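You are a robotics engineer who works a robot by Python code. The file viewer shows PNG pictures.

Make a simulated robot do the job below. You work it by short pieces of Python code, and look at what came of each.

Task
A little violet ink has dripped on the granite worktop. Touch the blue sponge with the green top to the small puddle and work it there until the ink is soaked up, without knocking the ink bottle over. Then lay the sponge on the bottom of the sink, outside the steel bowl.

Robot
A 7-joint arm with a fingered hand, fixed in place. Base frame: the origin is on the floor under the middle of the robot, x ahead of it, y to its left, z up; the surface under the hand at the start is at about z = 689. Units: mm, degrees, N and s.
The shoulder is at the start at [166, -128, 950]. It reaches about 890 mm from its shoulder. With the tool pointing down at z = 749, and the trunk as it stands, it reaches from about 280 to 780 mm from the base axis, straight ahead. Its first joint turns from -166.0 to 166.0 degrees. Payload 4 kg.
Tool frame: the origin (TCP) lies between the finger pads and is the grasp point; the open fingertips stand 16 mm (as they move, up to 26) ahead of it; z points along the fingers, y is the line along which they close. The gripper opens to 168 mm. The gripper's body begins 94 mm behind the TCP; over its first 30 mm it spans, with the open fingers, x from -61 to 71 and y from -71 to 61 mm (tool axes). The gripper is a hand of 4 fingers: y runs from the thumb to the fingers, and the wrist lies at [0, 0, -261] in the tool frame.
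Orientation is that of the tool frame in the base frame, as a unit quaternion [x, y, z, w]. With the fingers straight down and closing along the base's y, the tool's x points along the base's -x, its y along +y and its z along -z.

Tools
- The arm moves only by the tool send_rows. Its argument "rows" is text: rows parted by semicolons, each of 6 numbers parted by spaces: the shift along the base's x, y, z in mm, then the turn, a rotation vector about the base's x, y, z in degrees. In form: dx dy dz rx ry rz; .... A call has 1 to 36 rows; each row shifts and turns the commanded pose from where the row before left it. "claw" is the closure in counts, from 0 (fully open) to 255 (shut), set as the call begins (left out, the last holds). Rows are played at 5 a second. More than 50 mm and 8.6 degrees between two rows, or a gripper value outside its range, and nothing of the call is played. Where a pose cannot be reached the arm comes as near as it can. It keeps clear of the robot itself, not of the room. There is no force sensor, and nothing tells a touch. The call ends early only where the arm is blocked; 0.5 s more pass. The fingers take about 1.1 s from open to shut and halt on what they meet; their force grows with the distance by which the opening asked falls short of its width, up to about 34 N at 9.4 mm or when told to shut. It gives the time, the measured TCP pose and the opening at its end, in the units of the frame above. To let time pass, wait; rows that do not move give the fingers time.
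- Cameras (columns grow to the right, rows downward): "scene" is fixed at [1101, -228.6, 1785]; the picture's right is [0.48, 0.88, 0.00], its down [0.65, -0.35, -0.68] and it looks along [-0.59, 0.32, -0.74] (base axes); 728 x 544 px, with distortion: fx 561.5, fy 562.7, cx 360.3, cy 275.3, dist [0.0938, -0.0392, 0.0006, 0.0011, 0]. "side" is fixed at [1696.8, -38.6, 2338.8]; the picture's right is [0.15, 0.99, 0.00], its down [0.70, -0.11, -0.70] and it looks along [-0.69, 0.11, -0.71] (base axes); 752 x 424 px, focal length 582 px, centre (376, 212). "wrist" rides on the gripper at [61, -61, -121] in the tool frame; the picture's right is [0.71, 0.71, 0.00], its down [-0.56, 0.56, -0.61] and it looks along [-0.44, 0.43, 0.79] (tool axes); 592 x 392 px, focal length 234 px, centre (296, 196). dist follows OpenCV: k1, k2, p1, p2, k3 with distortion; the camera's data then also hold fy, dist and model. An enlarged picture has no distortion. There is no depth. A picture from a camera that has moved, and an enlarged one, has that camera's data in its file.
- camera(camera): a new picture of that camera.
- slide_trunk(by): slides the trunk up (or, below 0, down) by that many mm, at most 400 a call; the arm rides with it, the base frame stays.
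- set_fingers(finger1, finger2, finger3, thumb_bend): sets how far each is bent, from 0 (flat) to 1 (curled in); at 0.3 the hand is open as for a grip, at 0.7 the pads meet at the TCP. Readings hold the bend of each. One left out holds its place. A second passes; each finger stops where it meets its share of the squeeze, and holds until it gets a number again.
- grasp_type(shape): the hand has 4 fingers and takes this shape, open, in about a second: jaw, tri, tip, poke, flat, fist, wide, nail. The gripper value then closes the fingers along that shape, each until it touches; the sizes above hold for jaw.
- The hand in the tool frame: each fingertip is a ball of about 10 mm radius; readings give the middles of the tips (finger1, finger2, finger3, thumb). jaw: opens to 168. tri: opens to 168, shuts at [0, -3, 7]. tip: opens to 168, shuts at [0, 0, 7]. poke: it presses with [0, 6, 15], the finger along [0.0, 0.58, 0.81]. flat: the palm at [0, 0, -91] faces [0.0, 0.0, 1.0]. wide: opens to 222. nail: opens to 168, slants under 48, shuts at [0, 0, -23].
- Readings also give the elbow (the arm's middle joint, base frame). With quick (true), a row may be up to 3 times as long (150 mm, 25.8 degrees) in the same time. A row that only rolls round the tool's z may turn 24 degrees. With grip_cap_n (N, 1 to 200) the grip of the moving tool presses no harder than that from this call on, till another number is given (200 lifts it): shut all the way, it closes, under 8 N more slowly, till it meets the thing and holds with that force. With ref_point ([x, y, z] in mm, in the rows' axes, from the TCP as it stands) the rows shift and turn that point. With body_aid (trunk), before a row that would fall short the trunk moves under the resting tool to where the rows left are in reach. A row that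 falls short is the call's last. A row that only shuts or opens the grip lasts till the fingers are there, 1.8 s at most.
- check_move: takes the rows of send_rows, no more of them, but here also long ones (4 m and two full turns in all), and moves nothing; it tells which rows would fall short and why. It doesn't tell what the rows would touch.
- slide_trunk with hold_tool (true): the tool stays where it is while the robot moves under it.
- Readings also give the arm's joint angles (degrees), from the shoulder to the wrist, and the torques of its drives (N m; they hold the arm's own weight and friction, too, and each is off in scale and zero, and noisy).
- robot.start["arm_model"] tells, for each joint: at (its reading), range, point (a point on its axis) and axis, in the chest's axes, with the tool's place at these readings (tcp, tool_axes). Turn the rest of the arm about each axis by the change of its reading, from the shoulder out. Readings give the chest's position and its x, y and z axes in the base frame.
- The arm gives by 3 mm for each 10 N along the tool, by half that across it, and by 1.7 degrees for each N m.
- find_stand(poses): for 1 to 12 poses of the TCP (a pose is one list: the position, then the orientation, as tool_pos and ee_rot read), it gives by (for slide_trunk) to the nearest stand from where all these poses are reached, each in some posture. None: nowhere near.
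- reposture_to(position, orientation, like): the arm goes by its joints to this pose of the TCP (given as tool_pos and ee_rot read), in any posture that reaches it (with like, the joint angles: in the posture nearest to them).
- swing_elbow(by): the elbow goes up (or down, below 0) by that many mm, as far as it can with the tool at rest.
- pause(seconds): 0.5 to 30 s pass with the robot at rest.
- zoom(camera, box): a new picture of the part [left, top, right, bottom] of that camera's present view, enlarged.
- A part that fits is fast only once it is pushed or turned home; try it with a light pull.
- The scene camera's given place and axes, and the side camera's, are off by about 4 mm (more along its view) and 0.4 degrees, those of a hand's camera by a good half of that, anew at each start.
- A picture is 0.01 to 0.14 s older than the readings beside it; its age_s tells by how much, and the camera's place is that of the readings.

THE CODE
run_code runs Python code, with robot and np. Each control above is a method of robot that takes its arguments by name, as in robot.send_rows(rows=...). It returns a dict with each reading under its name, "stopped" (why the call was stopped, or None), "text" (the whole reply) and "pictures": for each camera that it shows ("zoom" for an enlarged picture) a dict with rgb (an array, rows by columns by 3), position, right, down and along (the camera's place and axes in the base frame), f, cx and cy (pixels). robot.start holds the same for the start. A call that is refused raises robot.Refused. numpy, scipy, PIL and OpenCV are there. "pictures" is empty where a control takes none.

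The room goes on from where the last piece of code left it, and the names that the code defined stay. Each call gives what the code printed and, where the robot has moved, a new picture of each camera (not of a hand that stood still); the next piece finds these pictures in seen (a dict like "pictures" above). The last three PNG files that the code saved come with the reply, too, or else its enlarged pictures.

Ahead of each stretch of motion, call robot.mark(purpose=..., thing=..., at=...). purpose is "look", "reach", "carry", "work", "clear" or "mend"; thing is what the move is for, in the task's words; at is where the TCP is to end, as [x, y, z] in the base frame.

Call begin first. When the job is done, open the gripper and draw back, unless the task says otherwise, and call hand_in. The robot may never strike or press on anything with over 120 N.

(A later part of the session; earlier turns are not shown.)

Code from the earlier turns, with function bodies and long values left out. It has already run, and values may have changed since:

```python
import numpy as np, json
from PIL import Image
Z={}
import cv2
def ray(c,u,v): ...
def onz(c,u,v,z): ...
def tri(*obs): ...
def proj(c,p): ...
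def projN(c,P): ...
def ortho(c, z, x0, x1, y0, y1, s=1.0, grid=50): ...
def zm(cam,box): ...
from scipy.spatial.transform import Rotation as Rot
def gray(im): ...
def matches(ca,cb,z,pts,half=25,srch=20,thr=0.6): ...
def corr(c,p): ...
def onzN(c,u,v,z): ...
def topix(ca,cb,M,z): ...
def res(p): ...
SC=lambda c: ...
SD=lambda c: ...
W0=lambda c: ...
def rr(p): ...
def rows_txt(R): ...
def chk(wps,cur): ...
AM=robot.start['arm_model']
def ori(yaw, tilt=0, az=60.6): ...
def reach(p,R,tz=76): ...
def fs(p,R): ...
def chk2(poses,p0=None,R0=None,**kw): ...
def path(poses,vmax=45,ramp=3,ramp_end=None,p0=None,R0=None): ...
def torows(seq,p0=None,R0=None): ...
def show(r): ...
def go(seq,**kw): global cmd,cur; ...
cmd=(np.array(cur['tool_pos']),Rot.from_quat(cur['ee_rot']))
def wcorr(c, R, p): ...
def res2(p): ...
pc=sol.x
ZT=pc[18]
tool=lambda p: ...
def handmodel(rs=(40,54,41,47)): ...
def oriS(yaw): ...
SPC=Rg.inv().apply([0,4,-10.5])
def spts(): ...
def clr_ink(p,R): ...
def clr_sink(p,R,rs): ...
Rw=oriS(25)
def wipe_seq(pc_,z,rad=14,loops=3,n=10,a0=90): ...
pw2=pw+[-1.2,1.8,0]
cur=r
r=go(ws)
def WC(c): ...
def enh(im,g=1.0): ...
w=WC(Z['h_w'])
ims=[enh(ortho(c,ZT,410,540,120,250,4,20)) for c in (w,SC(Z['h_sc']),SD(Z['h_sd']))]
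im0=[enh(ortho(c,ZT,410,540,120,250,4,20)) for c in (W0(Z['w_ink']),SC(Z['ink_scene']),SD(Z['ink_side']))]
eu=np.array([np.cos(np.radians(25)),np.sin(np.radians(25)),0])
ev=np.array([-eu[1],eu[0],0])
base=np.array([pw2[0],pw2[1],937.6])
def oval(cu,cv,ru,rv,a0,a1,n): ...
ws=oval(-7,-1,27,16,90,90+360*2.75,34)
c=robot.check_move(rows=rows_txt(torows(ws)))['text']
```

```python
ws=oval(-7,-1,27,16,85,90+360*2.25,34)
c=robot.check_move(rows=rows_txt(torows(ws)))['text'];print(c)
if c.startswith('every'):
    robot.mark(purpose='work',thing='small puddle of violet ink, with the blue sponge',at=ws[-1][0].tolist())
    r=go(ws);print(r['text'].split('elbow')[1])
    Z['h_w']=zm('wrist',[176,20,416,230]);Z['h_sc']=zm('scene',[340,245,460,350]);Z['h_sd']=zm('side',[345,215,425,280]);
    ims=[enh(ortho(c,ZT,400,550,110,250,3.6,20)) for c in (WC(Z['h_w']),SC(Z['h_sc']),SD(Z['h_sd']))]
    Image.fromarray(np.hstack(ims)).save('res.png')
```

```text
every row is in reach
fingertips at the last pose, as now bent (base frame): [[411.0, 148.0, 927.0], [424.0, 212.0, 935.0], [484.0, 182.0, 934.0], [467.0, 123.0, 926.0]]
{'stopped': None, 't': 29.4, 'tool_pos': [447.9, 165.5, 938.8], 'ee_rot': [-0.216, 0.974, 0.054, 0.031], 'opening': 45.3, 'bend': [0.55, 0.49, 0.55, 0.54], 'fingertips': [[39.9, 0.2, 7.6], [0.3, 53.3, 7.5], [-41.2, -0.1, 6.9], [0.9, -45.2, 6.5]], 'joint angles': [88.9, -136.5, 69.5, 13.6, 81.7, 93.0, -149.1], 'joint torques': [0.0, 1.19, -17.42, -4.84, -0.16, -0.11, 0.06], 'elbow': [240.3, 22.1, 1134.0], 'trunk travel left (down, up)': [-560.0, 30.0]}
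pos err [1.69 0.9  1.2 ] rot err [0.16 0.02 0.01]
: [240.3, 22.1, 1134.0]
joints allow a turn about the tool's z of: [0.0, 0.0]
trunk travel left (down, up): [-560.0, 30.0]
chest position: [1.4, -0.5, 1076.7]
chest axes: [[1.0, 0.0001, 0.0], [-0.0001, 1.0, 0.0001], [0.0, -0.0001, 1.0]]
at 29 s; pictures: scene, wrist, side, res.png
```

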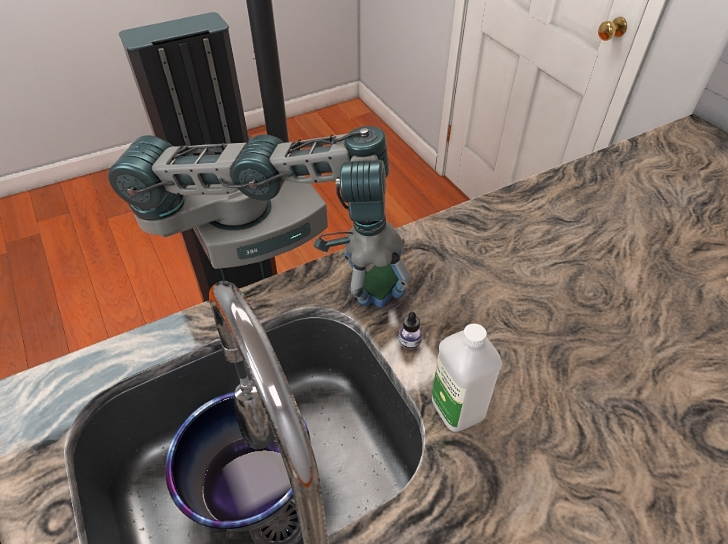

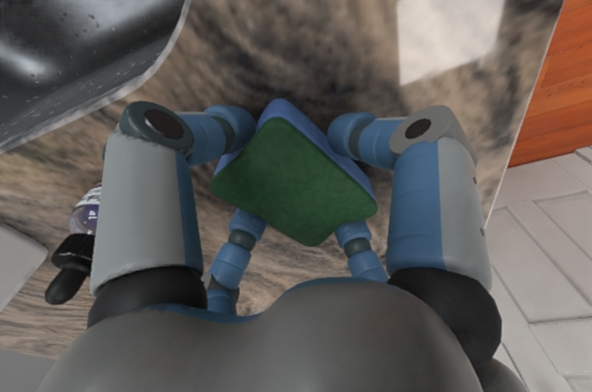

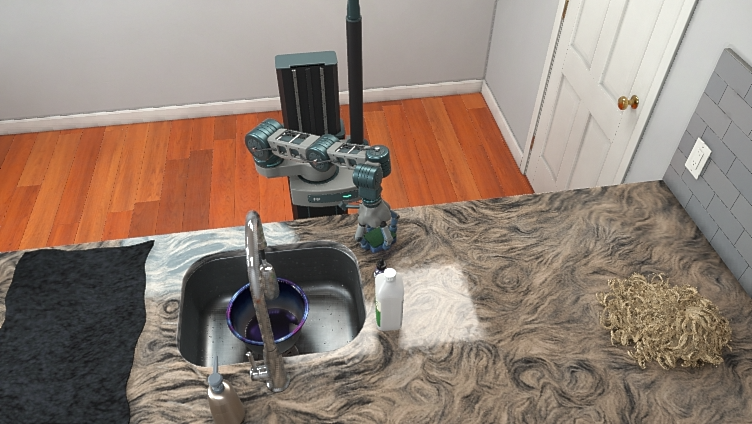

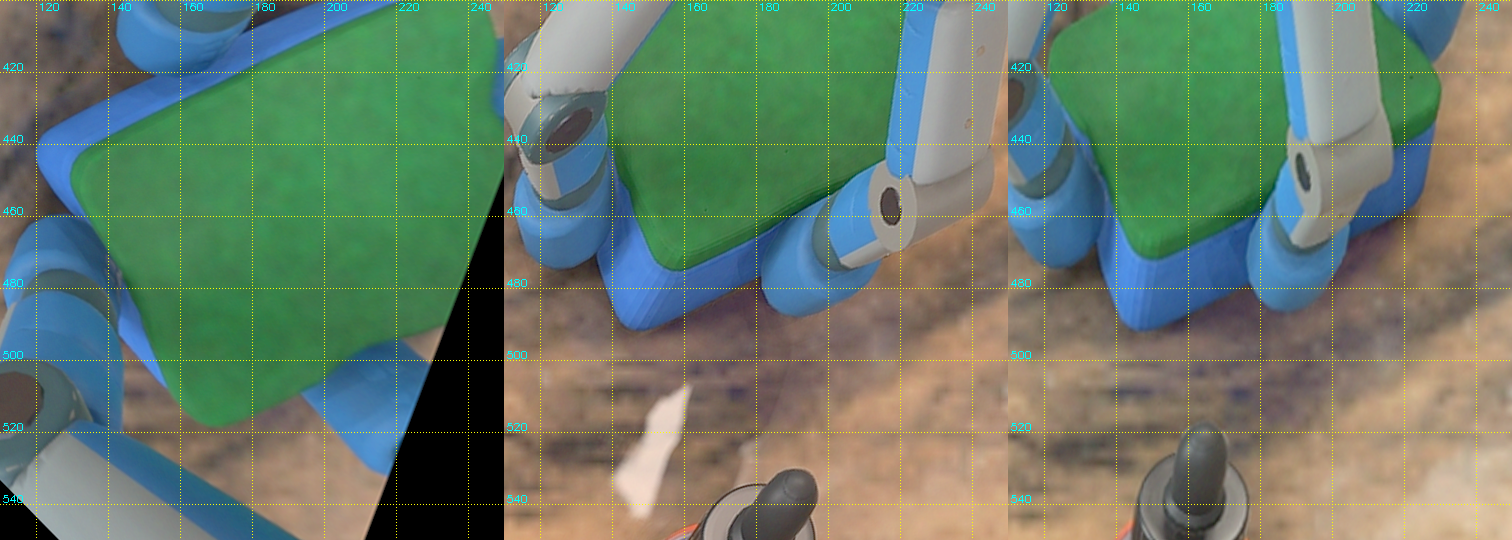

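```python
Image.fromarray(Z['h_sc']['rgb']).save('a.png');Image.fromarray(Z['h_sd']['rgb']).save('b.png')
def tint(c,box=(390,560,100,270),s=3):
    im=cv2.GaussianBlur(ortho(c,ZT,*box,s,0).astype('f4'),(0,0),3)+1
    return np.log((im[...,0]*0.45+im[...,2]*0.55)/im[...,1])
def tintim(t): return cv2.applyColorMap(np.clip((t+0.05)/0.3*255,0,255).astype('u1'),cv2.COLORMAP_JET)[...,::-1]
Image.fromarray(np.hstack([tintim(tint(c)) for c in (SD(Z['ink_side']),SD(Z['h_sd']),SC(Z['h_sc']))])).save('tint.png')
for c in (SD(Z['ink_side']),SD(Z['h_sd']),SC(Z['h_sc'])):
    t=tint(c);print([round(float(t[(x-390)*3,(y-100)*3]),3) for x,y in((500,160),(500,180),(495,200),(505,205),(510,190),(480,245),(530,220))])
```

```text
[0.125, 0.317, 0.343, 0.103, 0.095, 0.003, -0.019]
[0.018, 0.038, 0.044, 0.017, 0.032, -0.0, -0.014]
[0.032, 0.068, 0.044, 0.026, 0.048, 0.02, 0.006]
at 29 s; pictures: a.png, b.png, tint.png
```

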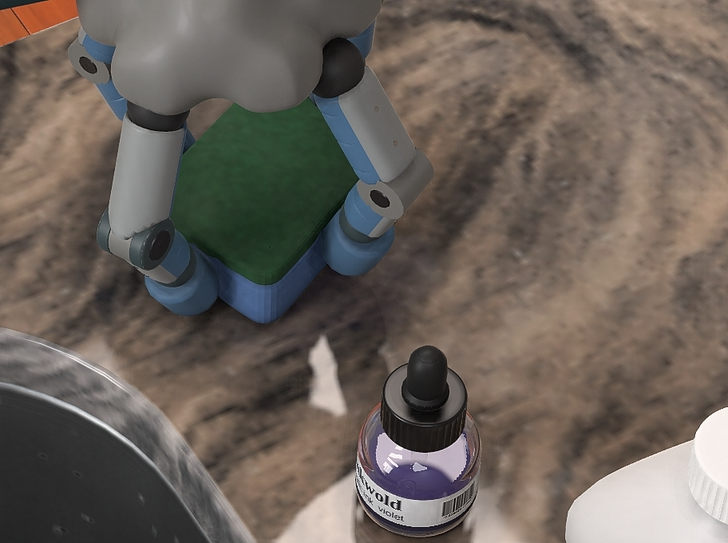

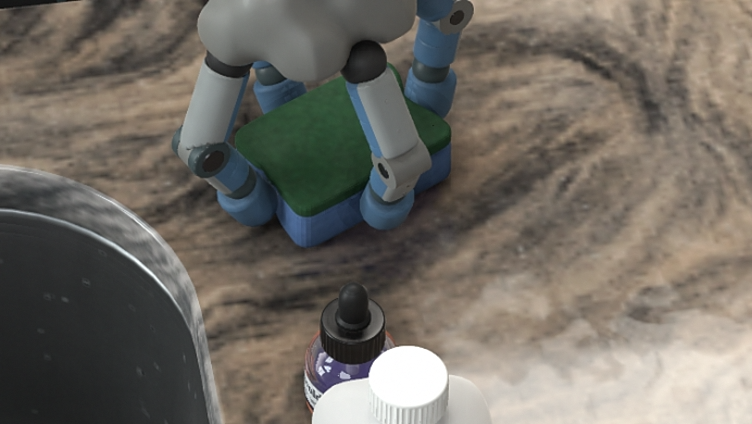

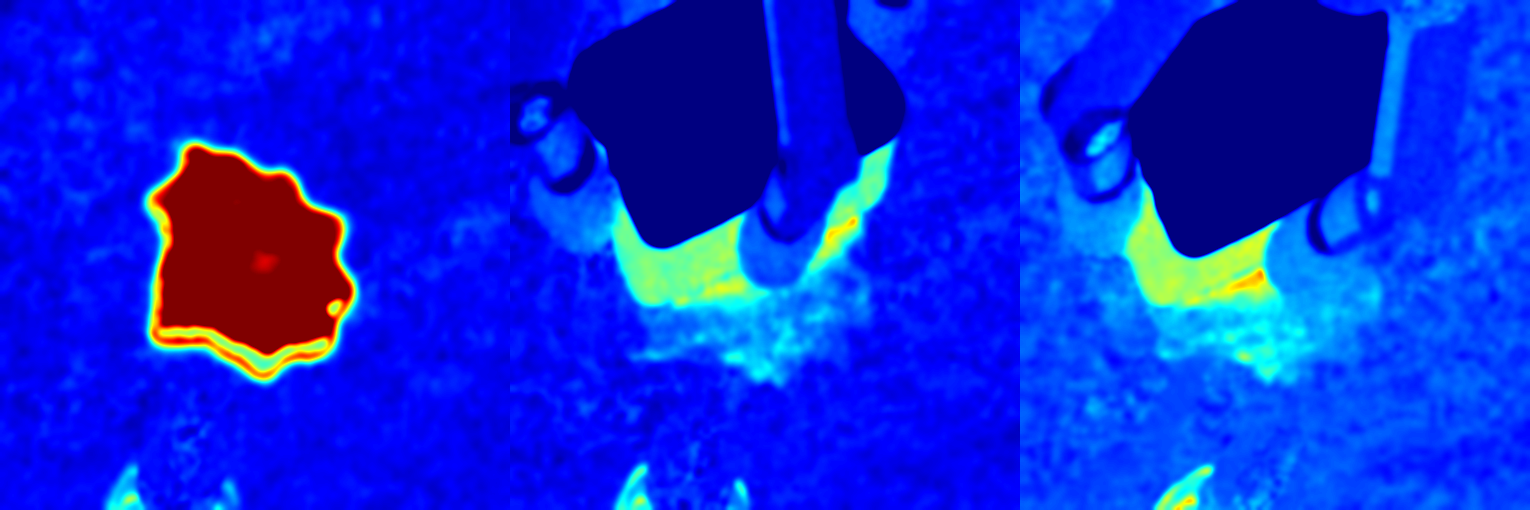

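```python
base[2]=937.2
ws=oval(-3,0,24,12,200,180+360*2,30)
c=robot.check_move(rows=rows_txt(torows(ws)))['text'];print(c,min(clr_ink(*s) for s in ws))
if c.startswith('every'):
    robot.mark(purpose='work',thing='small puddle of violet ink, with the blue sponge',at=ws[-1][0].tolist())
    r=go(ws);print(r['text'].split('elbow')[1])
    old=(Z['h_sd'],Z['h_sc'])
    Z['h_w']=zm('wrist',[176,20,416,230]);Z['h_sc']=zm('scene',[340,245,460,350]);Z['h_sd']=zm('side',[345,215,425,280]);
    Image.fromarray(np.vstack([np.hstack([tintim(tint(c)) for c in (SD(a_),SC(b_))]) for a_,b_ in (old,(Z['h_sd'],Z['h_sc']))])).save('tint.png')
    for c in (SD(Z['h_sd']),SC(Z['h_sc'])):
        t=tint(c);print([round(float(t[(x-390)*3,(y-100)*3]),3) for x,y in((500,160),(500,180),(495,200),(505,205),(510,190),(480,245),(530,220))])
```

```text
every row is in reach
fingertips at the last pose, as now bent (base frame): [[417.0, 152.0, 926.0], [430.0, 216.0, 934.0], [490.0, 186.0, 933.0], [472.0, 128.0, 926.0]] 22.700801787608633
{'stopped': None, 't': 35.7, 'tool_pos': [453.1, 167.7, 937.6], 'ee_rot': [-0.217, 0.974, 0.054, 0.031], 'opening': 45.3, 'bend': [0.55, 0.49, 0.55, 0.54], 'fingertips': [[39.9, 0.2, 7.6], [0.3, 53.3, 7.5], [-41.2, -0.1, 6.9], [0.9, -45.2, 6.5]], 'joint angles': [89.3, -136.6, 72.8, 10.2, 79.6, 93.1, -147.3], 'joint torques': [0.29, 1.38, -17.03, -4.33, -0.11, -0.15, 0.08], 'elbow': [241.0, 26.6, 1132.2], 'trunk travel left (down, up)': [-568.0, 22.0]}
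pos err [ 0.97 -0.77  0.4 ] rot err [0.15 0.01 0.12]
: [241.0, 26.6, 1132.2]
joints allow a turn about the tool's z of: [320.0, -20.0]
trunk travel left (down, up): [-568.0, 22.0]
chest position: [0.0, 0.3, 1090.2]
chest axes: [[1.0, 0.0001, 0.0001], [-0.0001, 1.0, -0.0001], [-0.0001, 0.0001, 1.0]]
[0.004, 0.005, -0.001, -0.003, 0.014, -0.006, -0.012]
[0.026, 0.039, 0.03, 0.017, 0.037, 0.024, 0.005]
at 36 s; pictures: scene, wrist, side, tint.png
```

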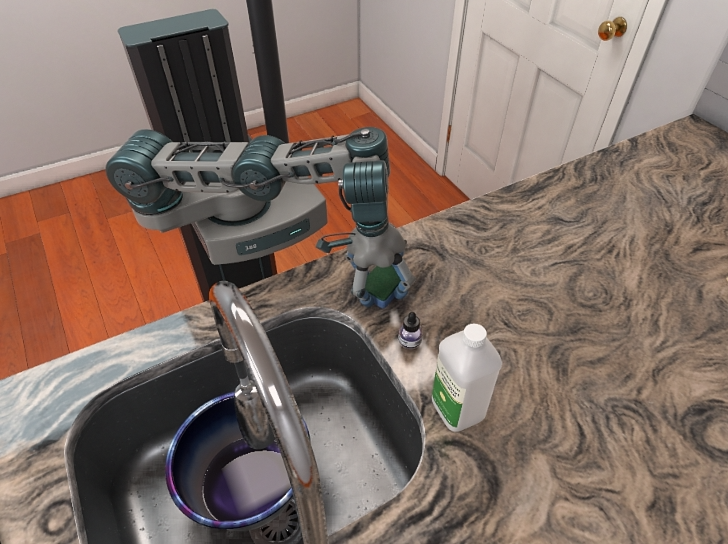

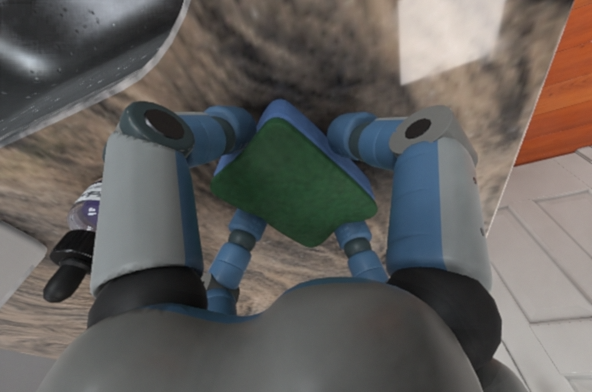

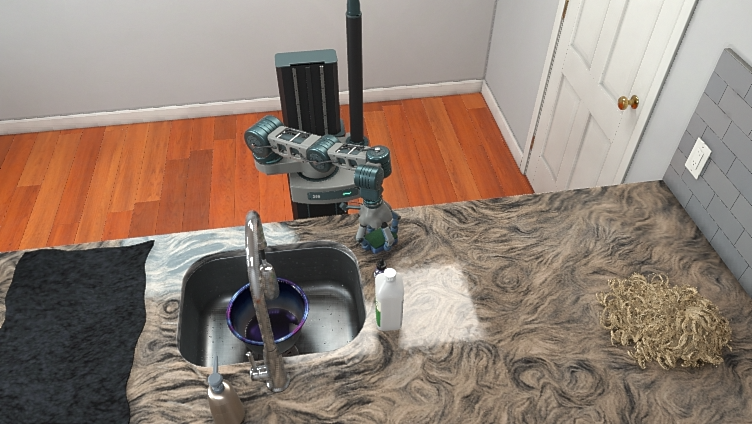

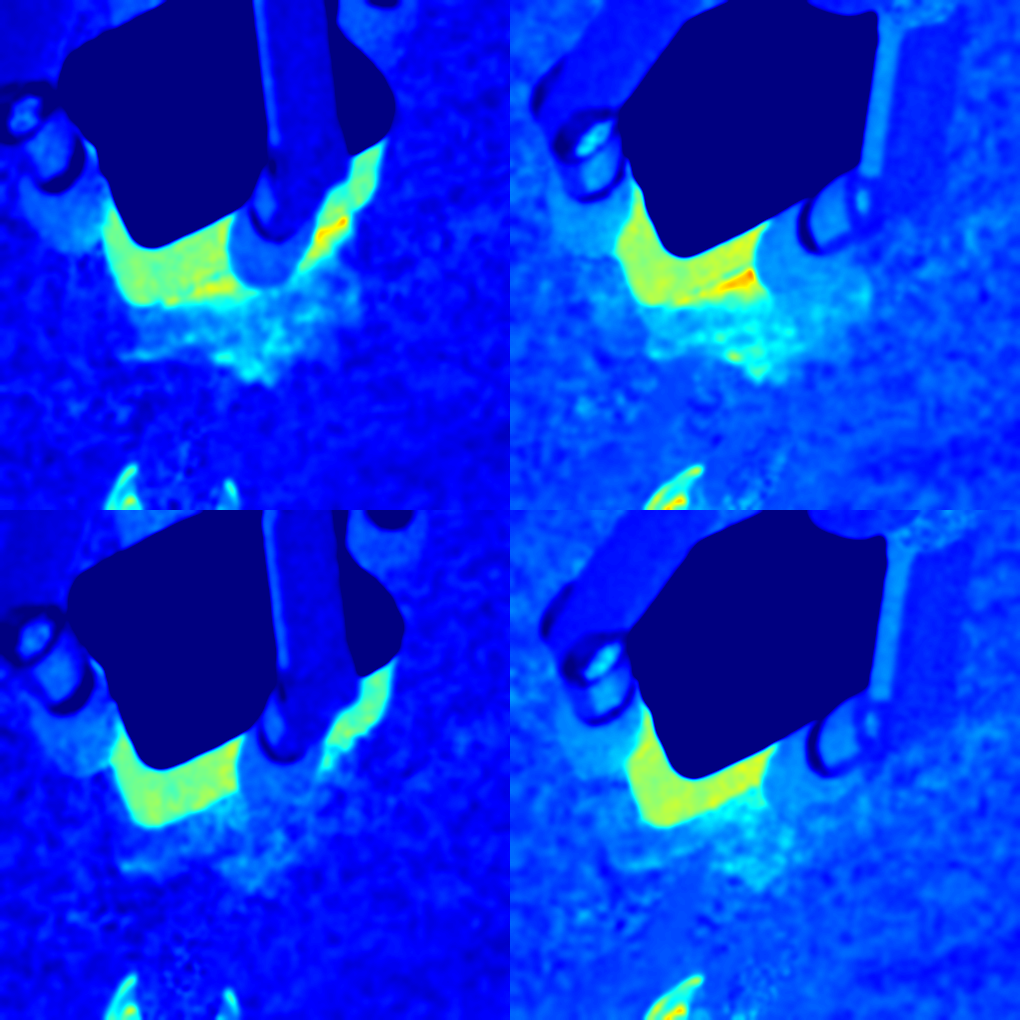

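```python
def FK(q,chest):
    R=Rot.identity();t=np.zeros(3);pts=[];axs=[]
    for qi,q0,p,a in zip(q,AM['at'],AM['point'],AM['axis']):
        P=R.apply(p)+t;A=R.apply(a);pts.append(P+chest);axs.append(A)
        D=Rot.from_rotvec(A/np.linalg.norm(A)*np.radians(qi-q0));t=D.apply(t-P)+P;R=D*R
    return np.array(pts),np.array(axs),R.apply(AM['tcp'])+t+chest
pts,axs,tc=FK(cur['joint angles'],np.array(cur['chest position']));print(pts,axs,tc)
ims=[]
for cam,box,C in (('scene',[290,100,430,240],SC),('side',[325,125,415,215],SD)):
    c=C(zm(cam,box));im=c['rgb'].copy()
    for j in (4,5):
        for s_ in (-60,-40,-20,0,20,40,60):
            u=proj(c,pts[j]+axs[j]*s_);cv2.circle(im,tuple(int(v) for v in u),3,(255,0,0) if j==4 else (255,255,0),-1)
    for s_ in (-45,45):
        for a in np.radians(np.arange(0,360,10)):
            e1=np.cross(axs[4],[1,0,0]);e1/=np.linalg.norm(e1);e2=np.cross(axs[4],e1)
            u=proj(c,pts[4]+axs[4]*s_+45*(np.cos(a)*e1+np.sin(a)*e2));cv2.circle(im,tuple(int(v) for v in u),1,(0,255,0),-1)
    Image.fromarray(im).save(f'wr_{cam}.png')
```

```text
[[  60.      0.3   930.5 ]
 [  62.05 -165.69 1010.5 ]
 [  62.05 -165.69 1090.3 ]
 [ 239.16   26.15 1133.55]
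 [ 378.62  177.29 1195.06]
 [ 441.85  137.2  1196.71]
 [ 444.38  145.52 1127.25]] [[ 0.    0.   -1.  ]
 [ 0.    0.   -1.  ]
 [-0.73  0.68  0.  ]
 [-0.73  0.68 -0.  ]
 [ 0.08  0.09 -0.99]
 [ 0.53  0.84  0.12]
 [ 0.04  0.12 -0.99]] [451.44 168.1  937.92]
at 36 s; pictures: wr_scene.png, wr_side.png
```

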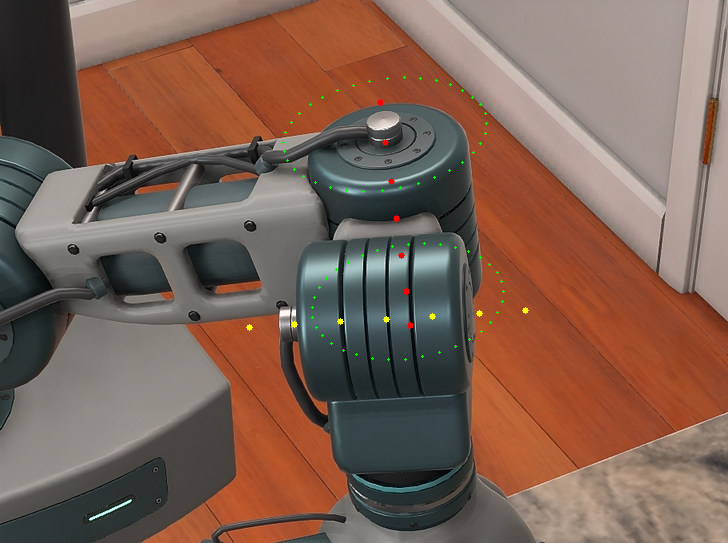

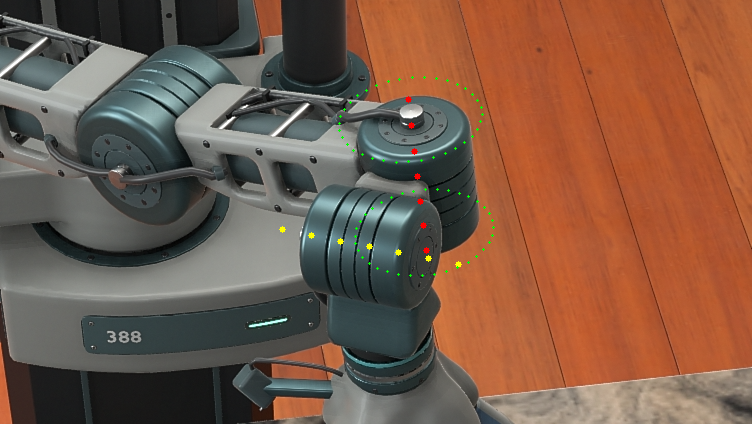

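```python
best=[]
for yaw in range(-56,-40,2):
    R=oriS(yaw)
    for x in range(580,661,10):
        for y in range(-14,-3,2):
            m=np.min([clr_sink(np.array([x,y,z])-R.apply(SPC),R,(48,65,48,58)) for z in (704,725,750,775,800,825,850,880)])
            best.append((round(float(m),1),yaw,x,y))
print(sorted(best)[-6:])
_,yawS,xS,yS=sorted(best)[-1]
Rk=oriS(yawS);pk=np.array([xS,yS,689+15.5])-Rk.apply(SPC);print(pk)
seq=path([([457,164,962],Rw),([476,120,990],oriS(15)),([520,40,992],oriS(-18)),([pk[0]-22,pk[1]+4,972],oriS(yawS+6)),([pk[0],pk[1],935],Rk)],vmax=28,ramp=3,ramp_end=3)
rows=np.array(torows(seq));print(len(seq),np.linalg.norm(rows[:,3:],axis=1).max(),min(clr_ink(*s) for s in seq))
print(np.array([[*s[0],*clr_sink(*s,(40,54,41,46))] for s in seq]))
print(robot.check_move(rows=rows_txt(torows(seq+[(pk,Rk)])))['text'])
```

```text
[(14.4, -50, 630, -4), (14.4, -48, 610, -6), (14.6, -52, 630, -6), (14.7, -56, 640, -10), (15.0, -50, 620, -6), (15.8, -48, 610, -4)]
[606.48  -5.91 715.  ]
13 10.810283239577707 46.41202093816261
[[453.12 168.09 944.26   6.8  238.6 ]
 [457.25 163.7  962.73  25.27 245.69]
 [465.37 145.98 980.43  42.97 238.21]
 [475.02 122.11 989.81  52.45 223.39]
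 [486.52  97.07 990.98  54.32 204.53]
 [498.52  72.24 991.64  54.97 188.06]
 [512.85  48.71 991.97  57.66 174.32]
 [531.88  28.9  990.88  62.63 162.41]
 [553.76  13.01 985.61  61.83 149.56]
 [576.65   0.73 976.54  61.58 135.73]
 [595.41  -4.46 959.14  54.77 117.45]
 [603.88  -5.8  941.65  47.8  100.85]
 [606.48  -5.91 935.    45.82  94.8 ]]
every row is in reach
fingertips at the last pose, as now bent (base frame): [[581.0, 23.0, 704.0], [647.0, 29.0, 712.0], [635.0, -37.0, 711.0], [575.0, -37.0, 703.0]]
at 36 s; pictures: scene, wrist, side
```

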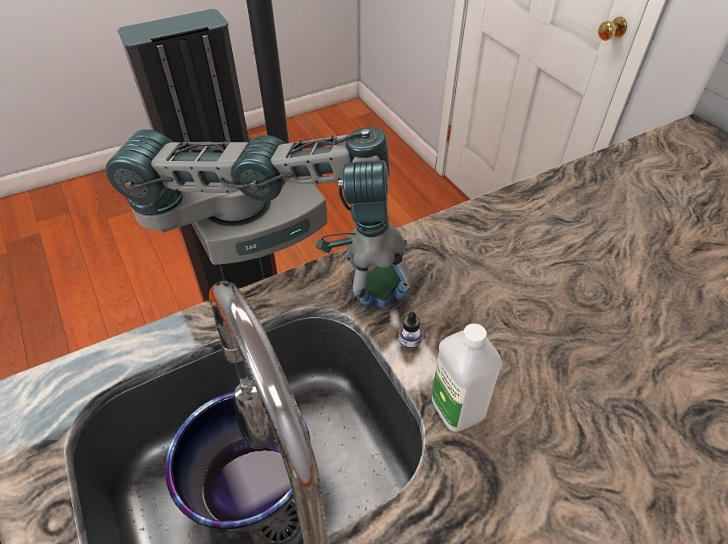

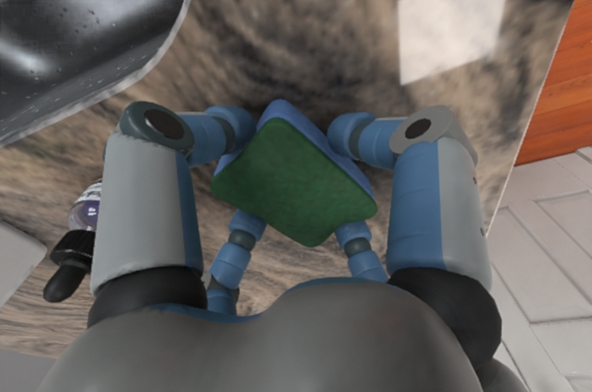

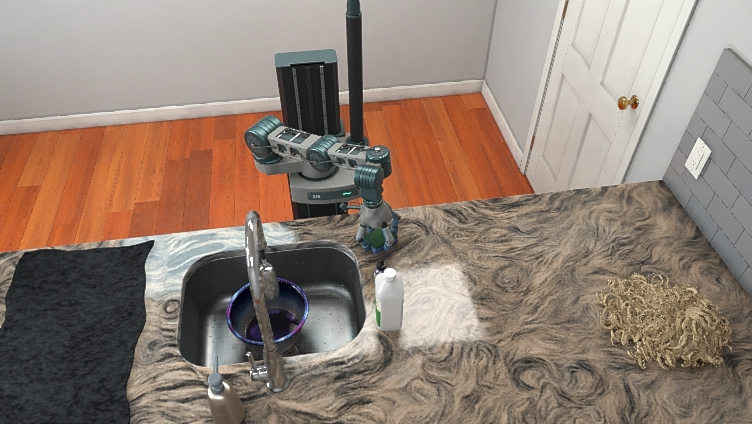

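```python
seq=path([([457,164,962],oriS(23)),([476,120,988],oriS(8)),([520,40,988],oriS(-18)),([pk[0]-22,pk[1]+4,968],oriS(yawS+7)),([pk[0],pk[1],935],Rk)],vmax=26,ramp=3,ramp_end=3)
rows=np.array(torows(seq));mx=np.linalg.norm(rows[:,3:],axis=1).max();ci=min(clr_ink(*s) for s in seq);print(len(seq),mx,ci)
c=robot.check_move(rows=rows_txt(torows(seq+[(pk,Rk)])))['text'];print(c)
if mx<8.5 and ci>30 and c.startswith('every'):
    robot.mark(purpose='carry',thing='blue sponge with the green top, to the bottom of the sink',at=pk.tolist())
    r=go(seq)
    Z['k_sc']=zm('scene',[340,245,460,350]);Z['k_sd']=zm('side',[345,215,425,280]);
    Image.fromarray(np.hstack([tintim(tint(c)) for c in (SD(Z['ink_side']),SD(Z['k_sd']),SC(Z['k_sc']))])).save('tint.png')
    Image.fromarray(Z['k_sc']['rgb']).save('a.png');Image.fromarray(Z['k_sd']['rgb']).save('b.png')
```

```text
14 7.544264725427404 45.45515068582501
every row is in reach
fingertips at the last pose, as now bent (base frame): [[581.0, 23.0, 704.0], [647.0, 29.0, 712.0], [635.0, -37.0, 711.0], [574.0, -37.0, 703.0]]
{'stopped': None, 't': 38.9, 'tool_pos': [607.0, -6.6, 934.7], 'ee_rot': [0.405, 0.912, 0.022, 0.056], 'opening': 45.4, 'bend': [0.55, 0.49, 0.55, 0.54], 'fingertips': [[39.9, 0.2, 7.6], [0.3, 53.3, 7.5], [-41.2, -0.1, 6.9], [0.9, -45.2, 6.5]], 'joint angles': [75.8, -102.1, 72.8, 12.3, 70.3, 86.5, -86.2], 'joint torques': [0.58, 0.39, -19.0, -5.56, 0.04, -0.23, 0.01], 'elbow': [333.5, -46.2, 1136.4], 'trunk travel left (down, up)': [-574.0, 16.0]}
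pos err [ 0.52 -0.69 -0.3 ] rot err [-0.2   0.11  0.1 ]
at 39 s; pictures: scene, wrist, side, tint.png, a.png, b.png
```

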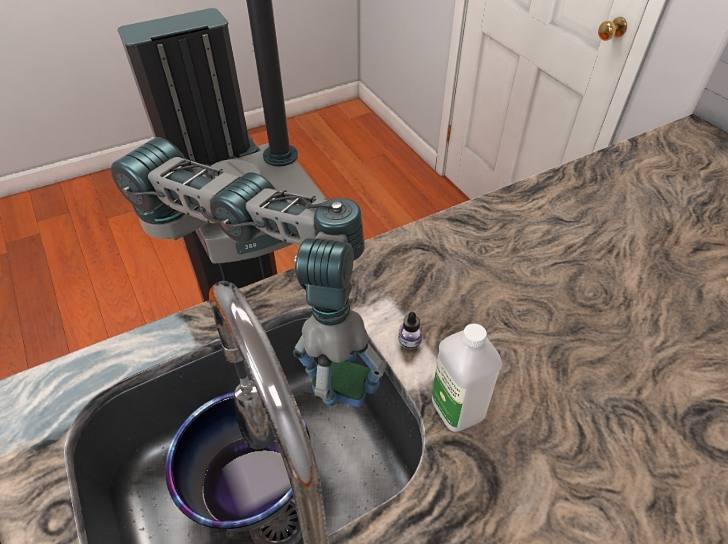

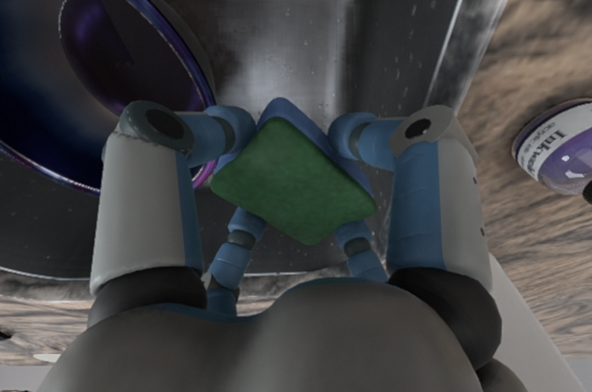

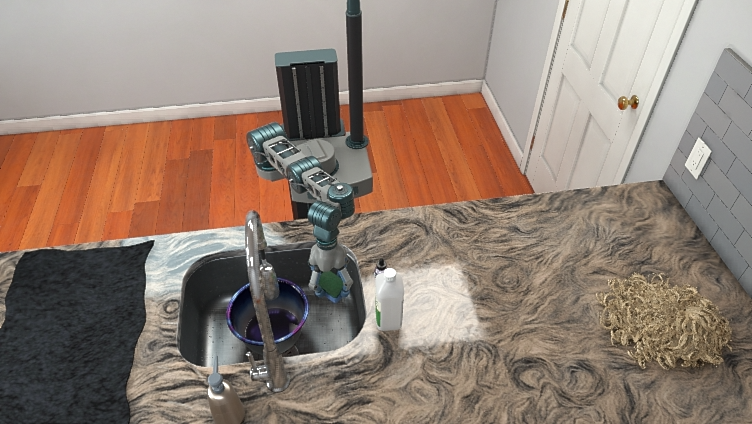

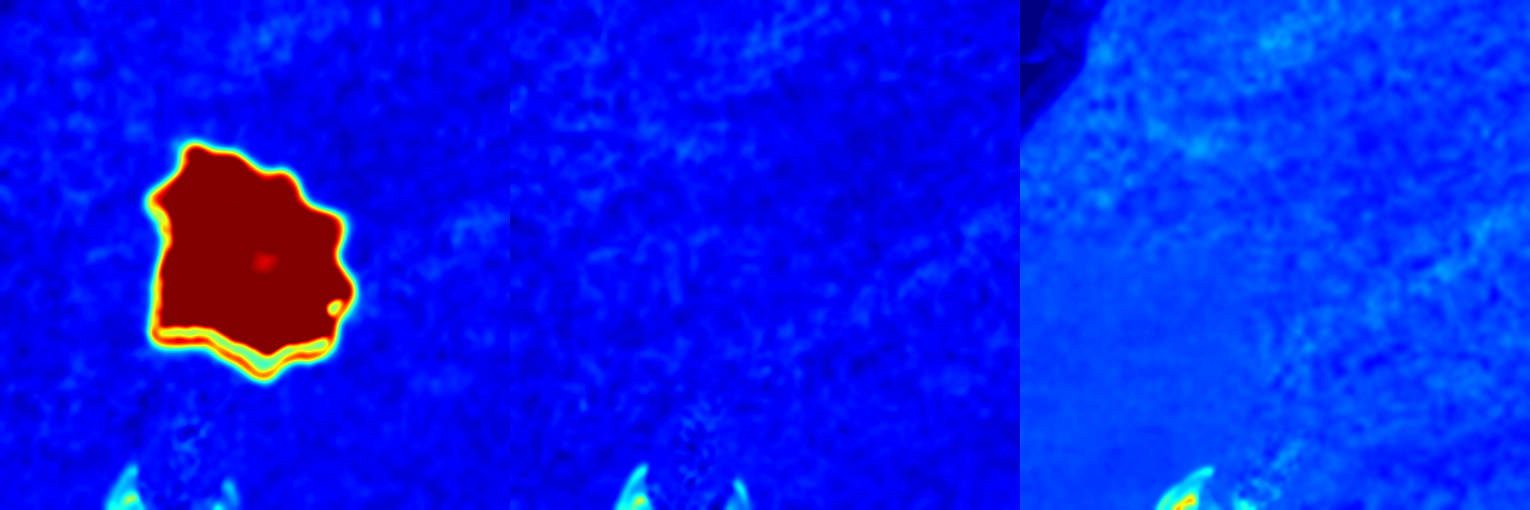

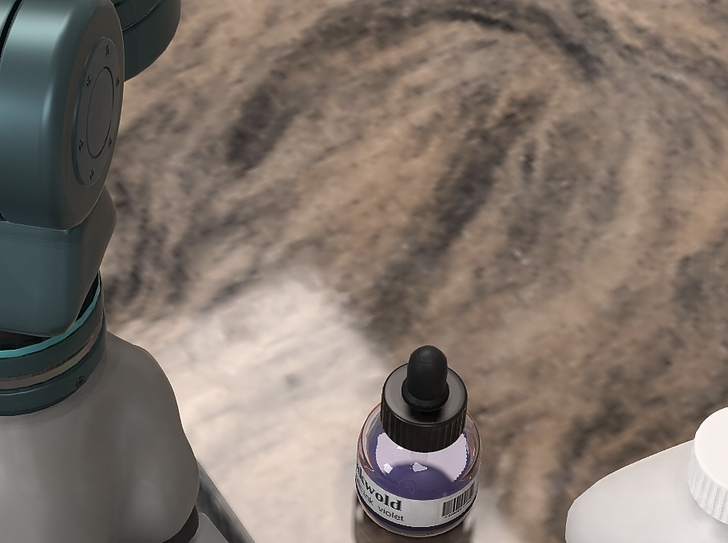

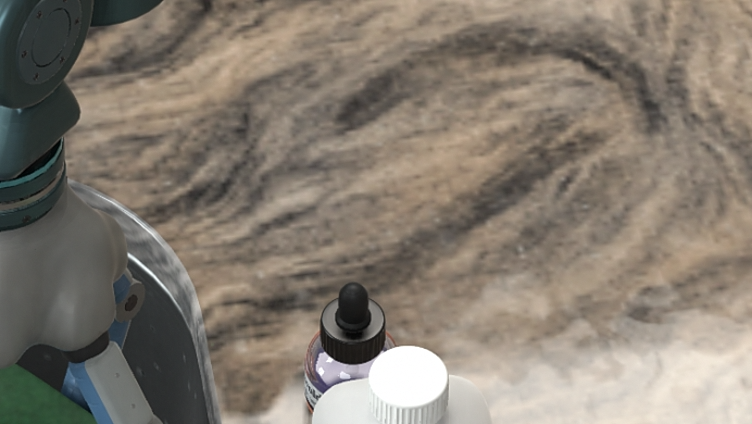

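```python
wz=WC(zm('wrist',[60,0,520,305]));wf=WC(zm('wrist',[200,0,380,119]))
im=wz['rgb'].copy();im=enh(im,1.1)
def dot(im,c,p,col):
    u=proj(c,p)
    if np.all(np.abs(u)<3000): cv2.circle(im,tuple(int(round(v)) for v in u),1,col,-1)
for a in np.radians(np.arange(0,360,3)):
    dot(im,wz,[597+127*np.cos(a),-209+127*np.sin(a),823],(255,255,0))
for x in range(510,730,5):
    dot(im,wz,[x,88,914.4],(255,0,0));dot(im,wz,[x,88,884],(0,255,0))
Image.fromarray(cv2.resize(im,None,fx=2,fy=2,interpolation=cv2.INTER_CUBIC)).save('a.png')
ims=[enh(ortho(c,689,480,660,-70,70,3.6,20)) for c in (SC(Z['floor_scene']),SD(Z['floor_side']),wf)]
Image.fromarray(np.hstack(ims)).save('floor.png')
Image.fromarray(enh(ortho(WC(seen['wrist']),823,450,750,-350,100,2.5,25))).save('b.png')
```

```text
at 39 s; pictures: a.png, floor.png, b.png
```

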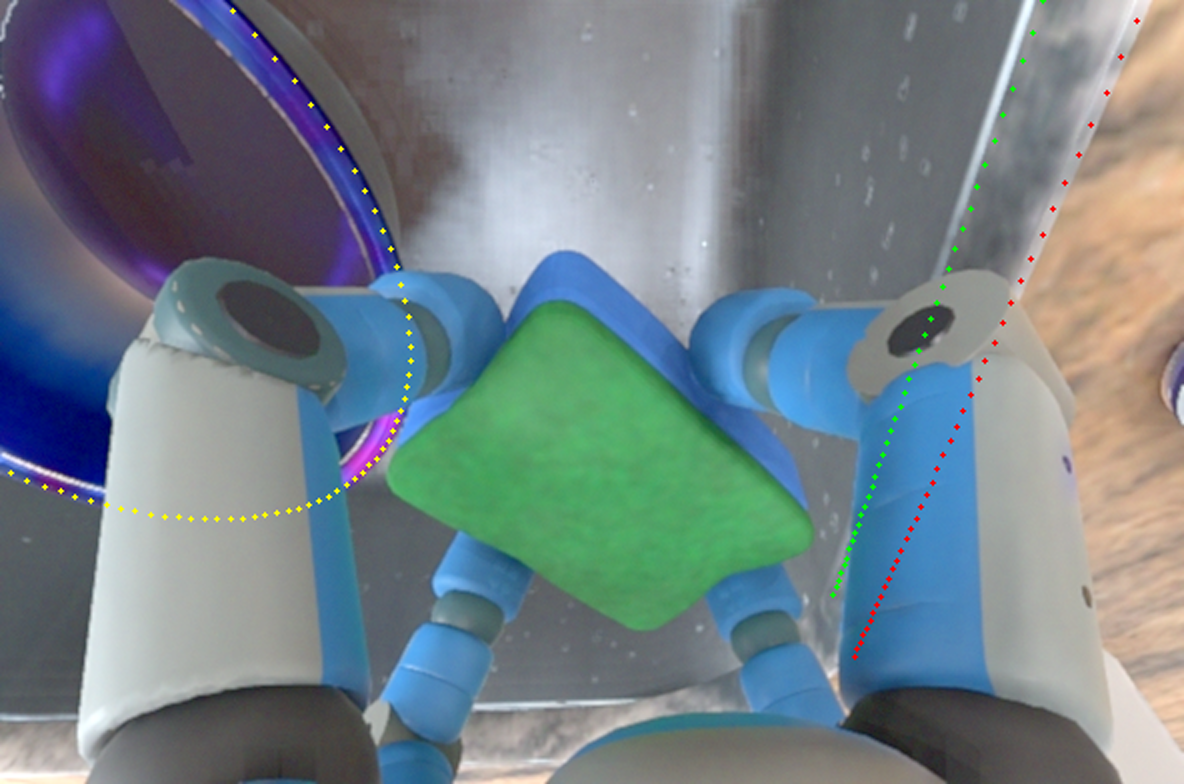

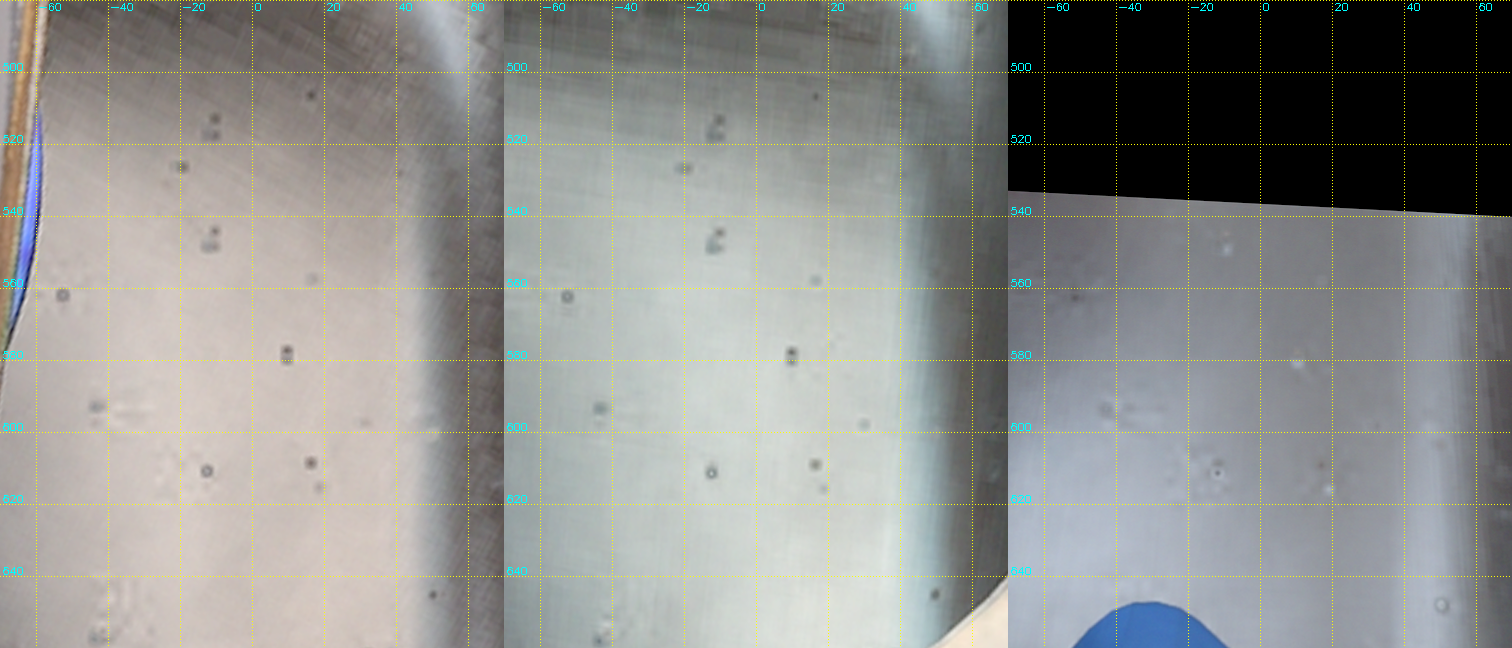

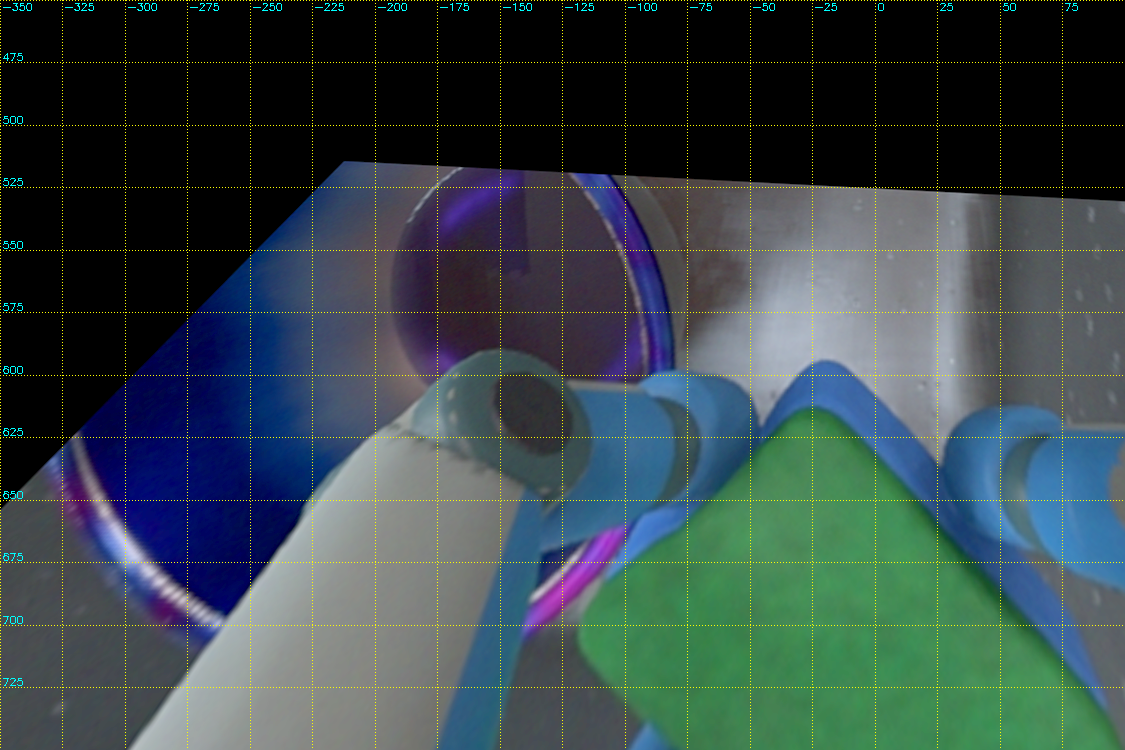

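```python
pk2=np.array([pk[0],-6.5,715.3])
seq=path([(pk2,Rk)],vmax=30,ramp=2,ramp_end=5)
c=robot.check_move(rows=rows_txt(torows(seq)))['text'];print(len(seq),c,np.min([clr_sink(*s,(40,54,41,46)) for s in seq],0))
if c.startswith('every'):
    robot.mark(purpose='carry',thing='blue sponge with the green top, to the bottom of the sink',at=pk2.tolist())
    r=go(seq)
    zm('scene',[265,330,435,500]);zm('side',[285,250,385,360]);Z['p_w']=zm('wrist',[176,40,416,260]);
```

```text
10 every row is in reach
fingertips at the last pose, as now bent (base frame): [[581.0, 22.0, 704.0], [647.0, 28.0, 712.0], [635.0, -38.0, 711.0], [574.0, -38.0, 704.0]] [20.25 17.04]
{'stopped': None, 't': 41.4, 'tool_pos': [607.9, -7.2, 714.0], 'ee_rot': [0.405, 0.912, 0.022, 0.056], 'opening': 45.4, 'bend': [0.55, 0.49, 0.55, 0.54], 'fingertips': [[39.9, 0.2, 7.6], [0.3, 53.3, 7.5], [-41.2, -0.1, 6.9], [0.9, -45.2, 6.5]], 'joint angles': [88.6, -106.8, 96.8, 14.3, 5.2, 62.4, -28.7], 'joint torques': [0.4, 0.48, -18.89, -6.37, -0.03, -0.25, 0.07], 'elbow': [308.2, -83.2, 1041.2], 'trunk travel left (down, up)': [-586.0, 4.0]}
pos err [ 1.42 -0.7  -1.3 ] rot err [-0.2   0.11  0.1 ]
at 41 s; pictures: scene, wrist, side, 129_zoom.png, 130_zoom.png, 131_zoom.png
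```

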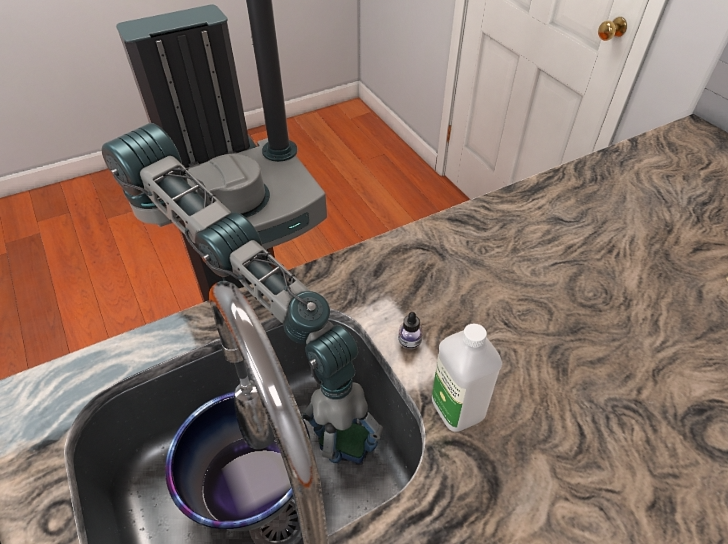

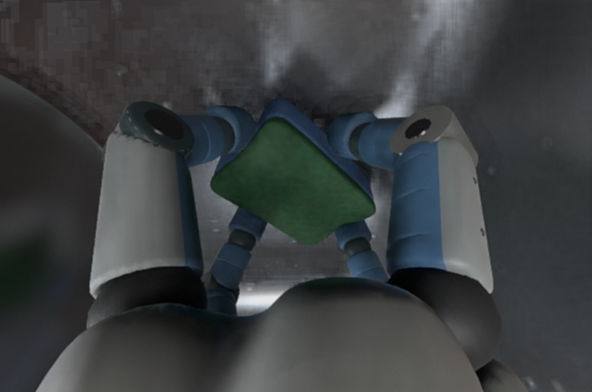

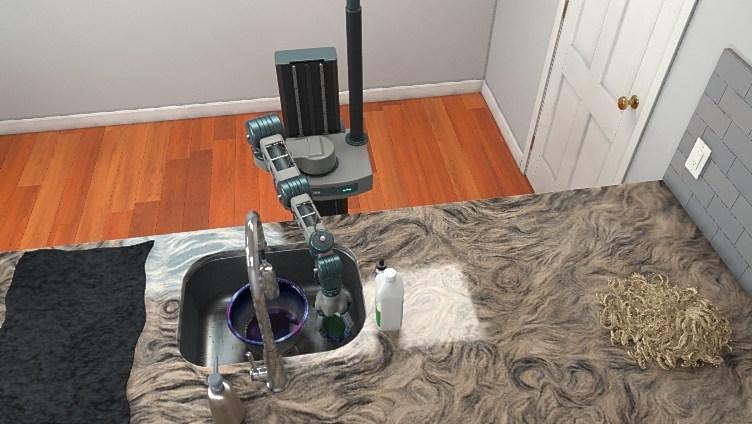

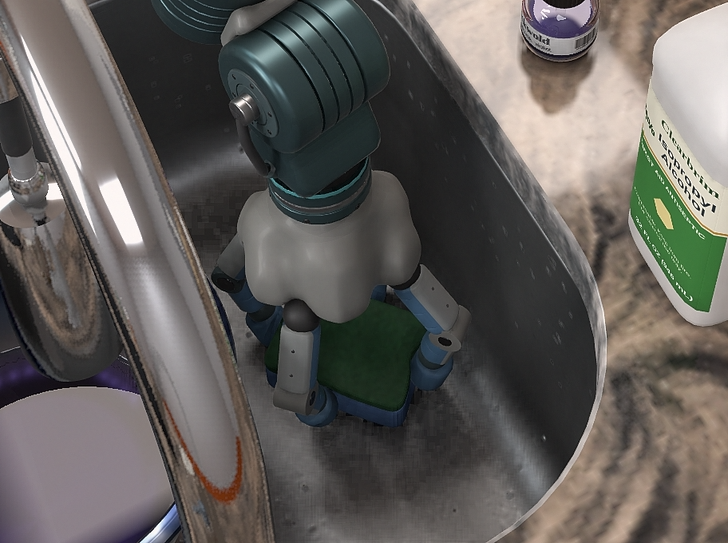

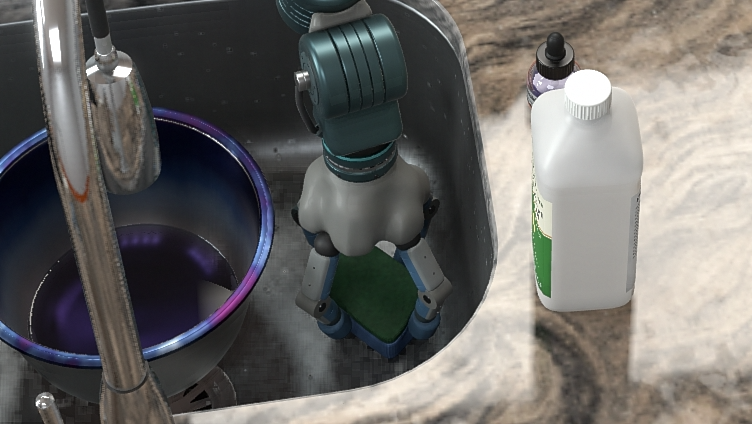

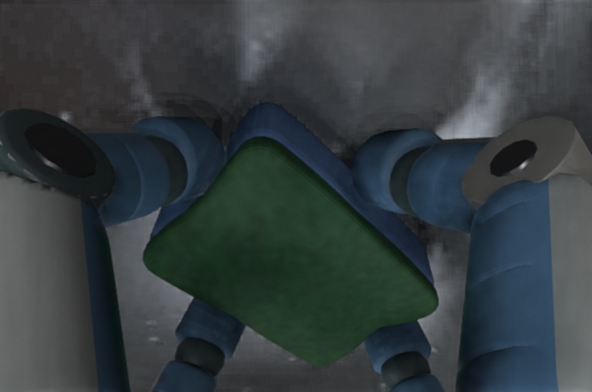

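```python
up=np.array([pk2[0]-10,pk2[1],1010])
robot.mark(purpose='clear',thing='blue sponge with the green top',at=up.tolist())
r=robot.set_fingers(finger1=0.505,finger2=0.42,finger3=0.505,thumb_bend=0.455);cur=r;show(r)
ft=np.array(r['fingertips']);rs=tuple(np.linalg.norm(ft[:,:2],axis=1));print(rs)
print(np.min([clr_sink(np.array([pk2[0]+1,pk2[1]-0.7,z]),Rk,rs) for z in range(714,960,10)],0))
Image.fromarray(enh(zm('wrist',[176,40,416,260])['rgb'],1.2)).save('a.png');Image.fromarray(enh(zm('scene',[295,395,395,480])['rgb'],1.2)).save('b.png')
```

```text
{'stopped': None, 't': 42.9, 'tool_pos': [607.9, -7.4, 714.5], 'ee_rot': [0.405, 0.912, 0.022, 0.056], 'opening': 65.4, 'bend': [0.5, 0.42, 0.5, 0.45], 'fingertips': [[51.3, 0.1, 6.9], [0.2, 68.4, 7.1], [-50.6, 0.2, 7.0], [-0.9, -62.3, 7.3]], 'joint angles': [88.7, -106.8, 96.6, 14.4, 5.2, 62.3, -28.8], 'joint torques': [0.05, 0.86, -19.17, -6.51, 0.0, -0.22, 0.05], 'elbow': [308.2, -83.2, 1041.2], 'trunk travel left (down, up)': [-592.0, -3.0]}
(np.float64(51.30009746579435), np.float64(68.40029239703586), np.float64(50.60039525537325), np.float64(62.30650046343479))
[15.81 13.89]
at 43 s; pictures: scene, wrist, side, a.png, b.png
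```

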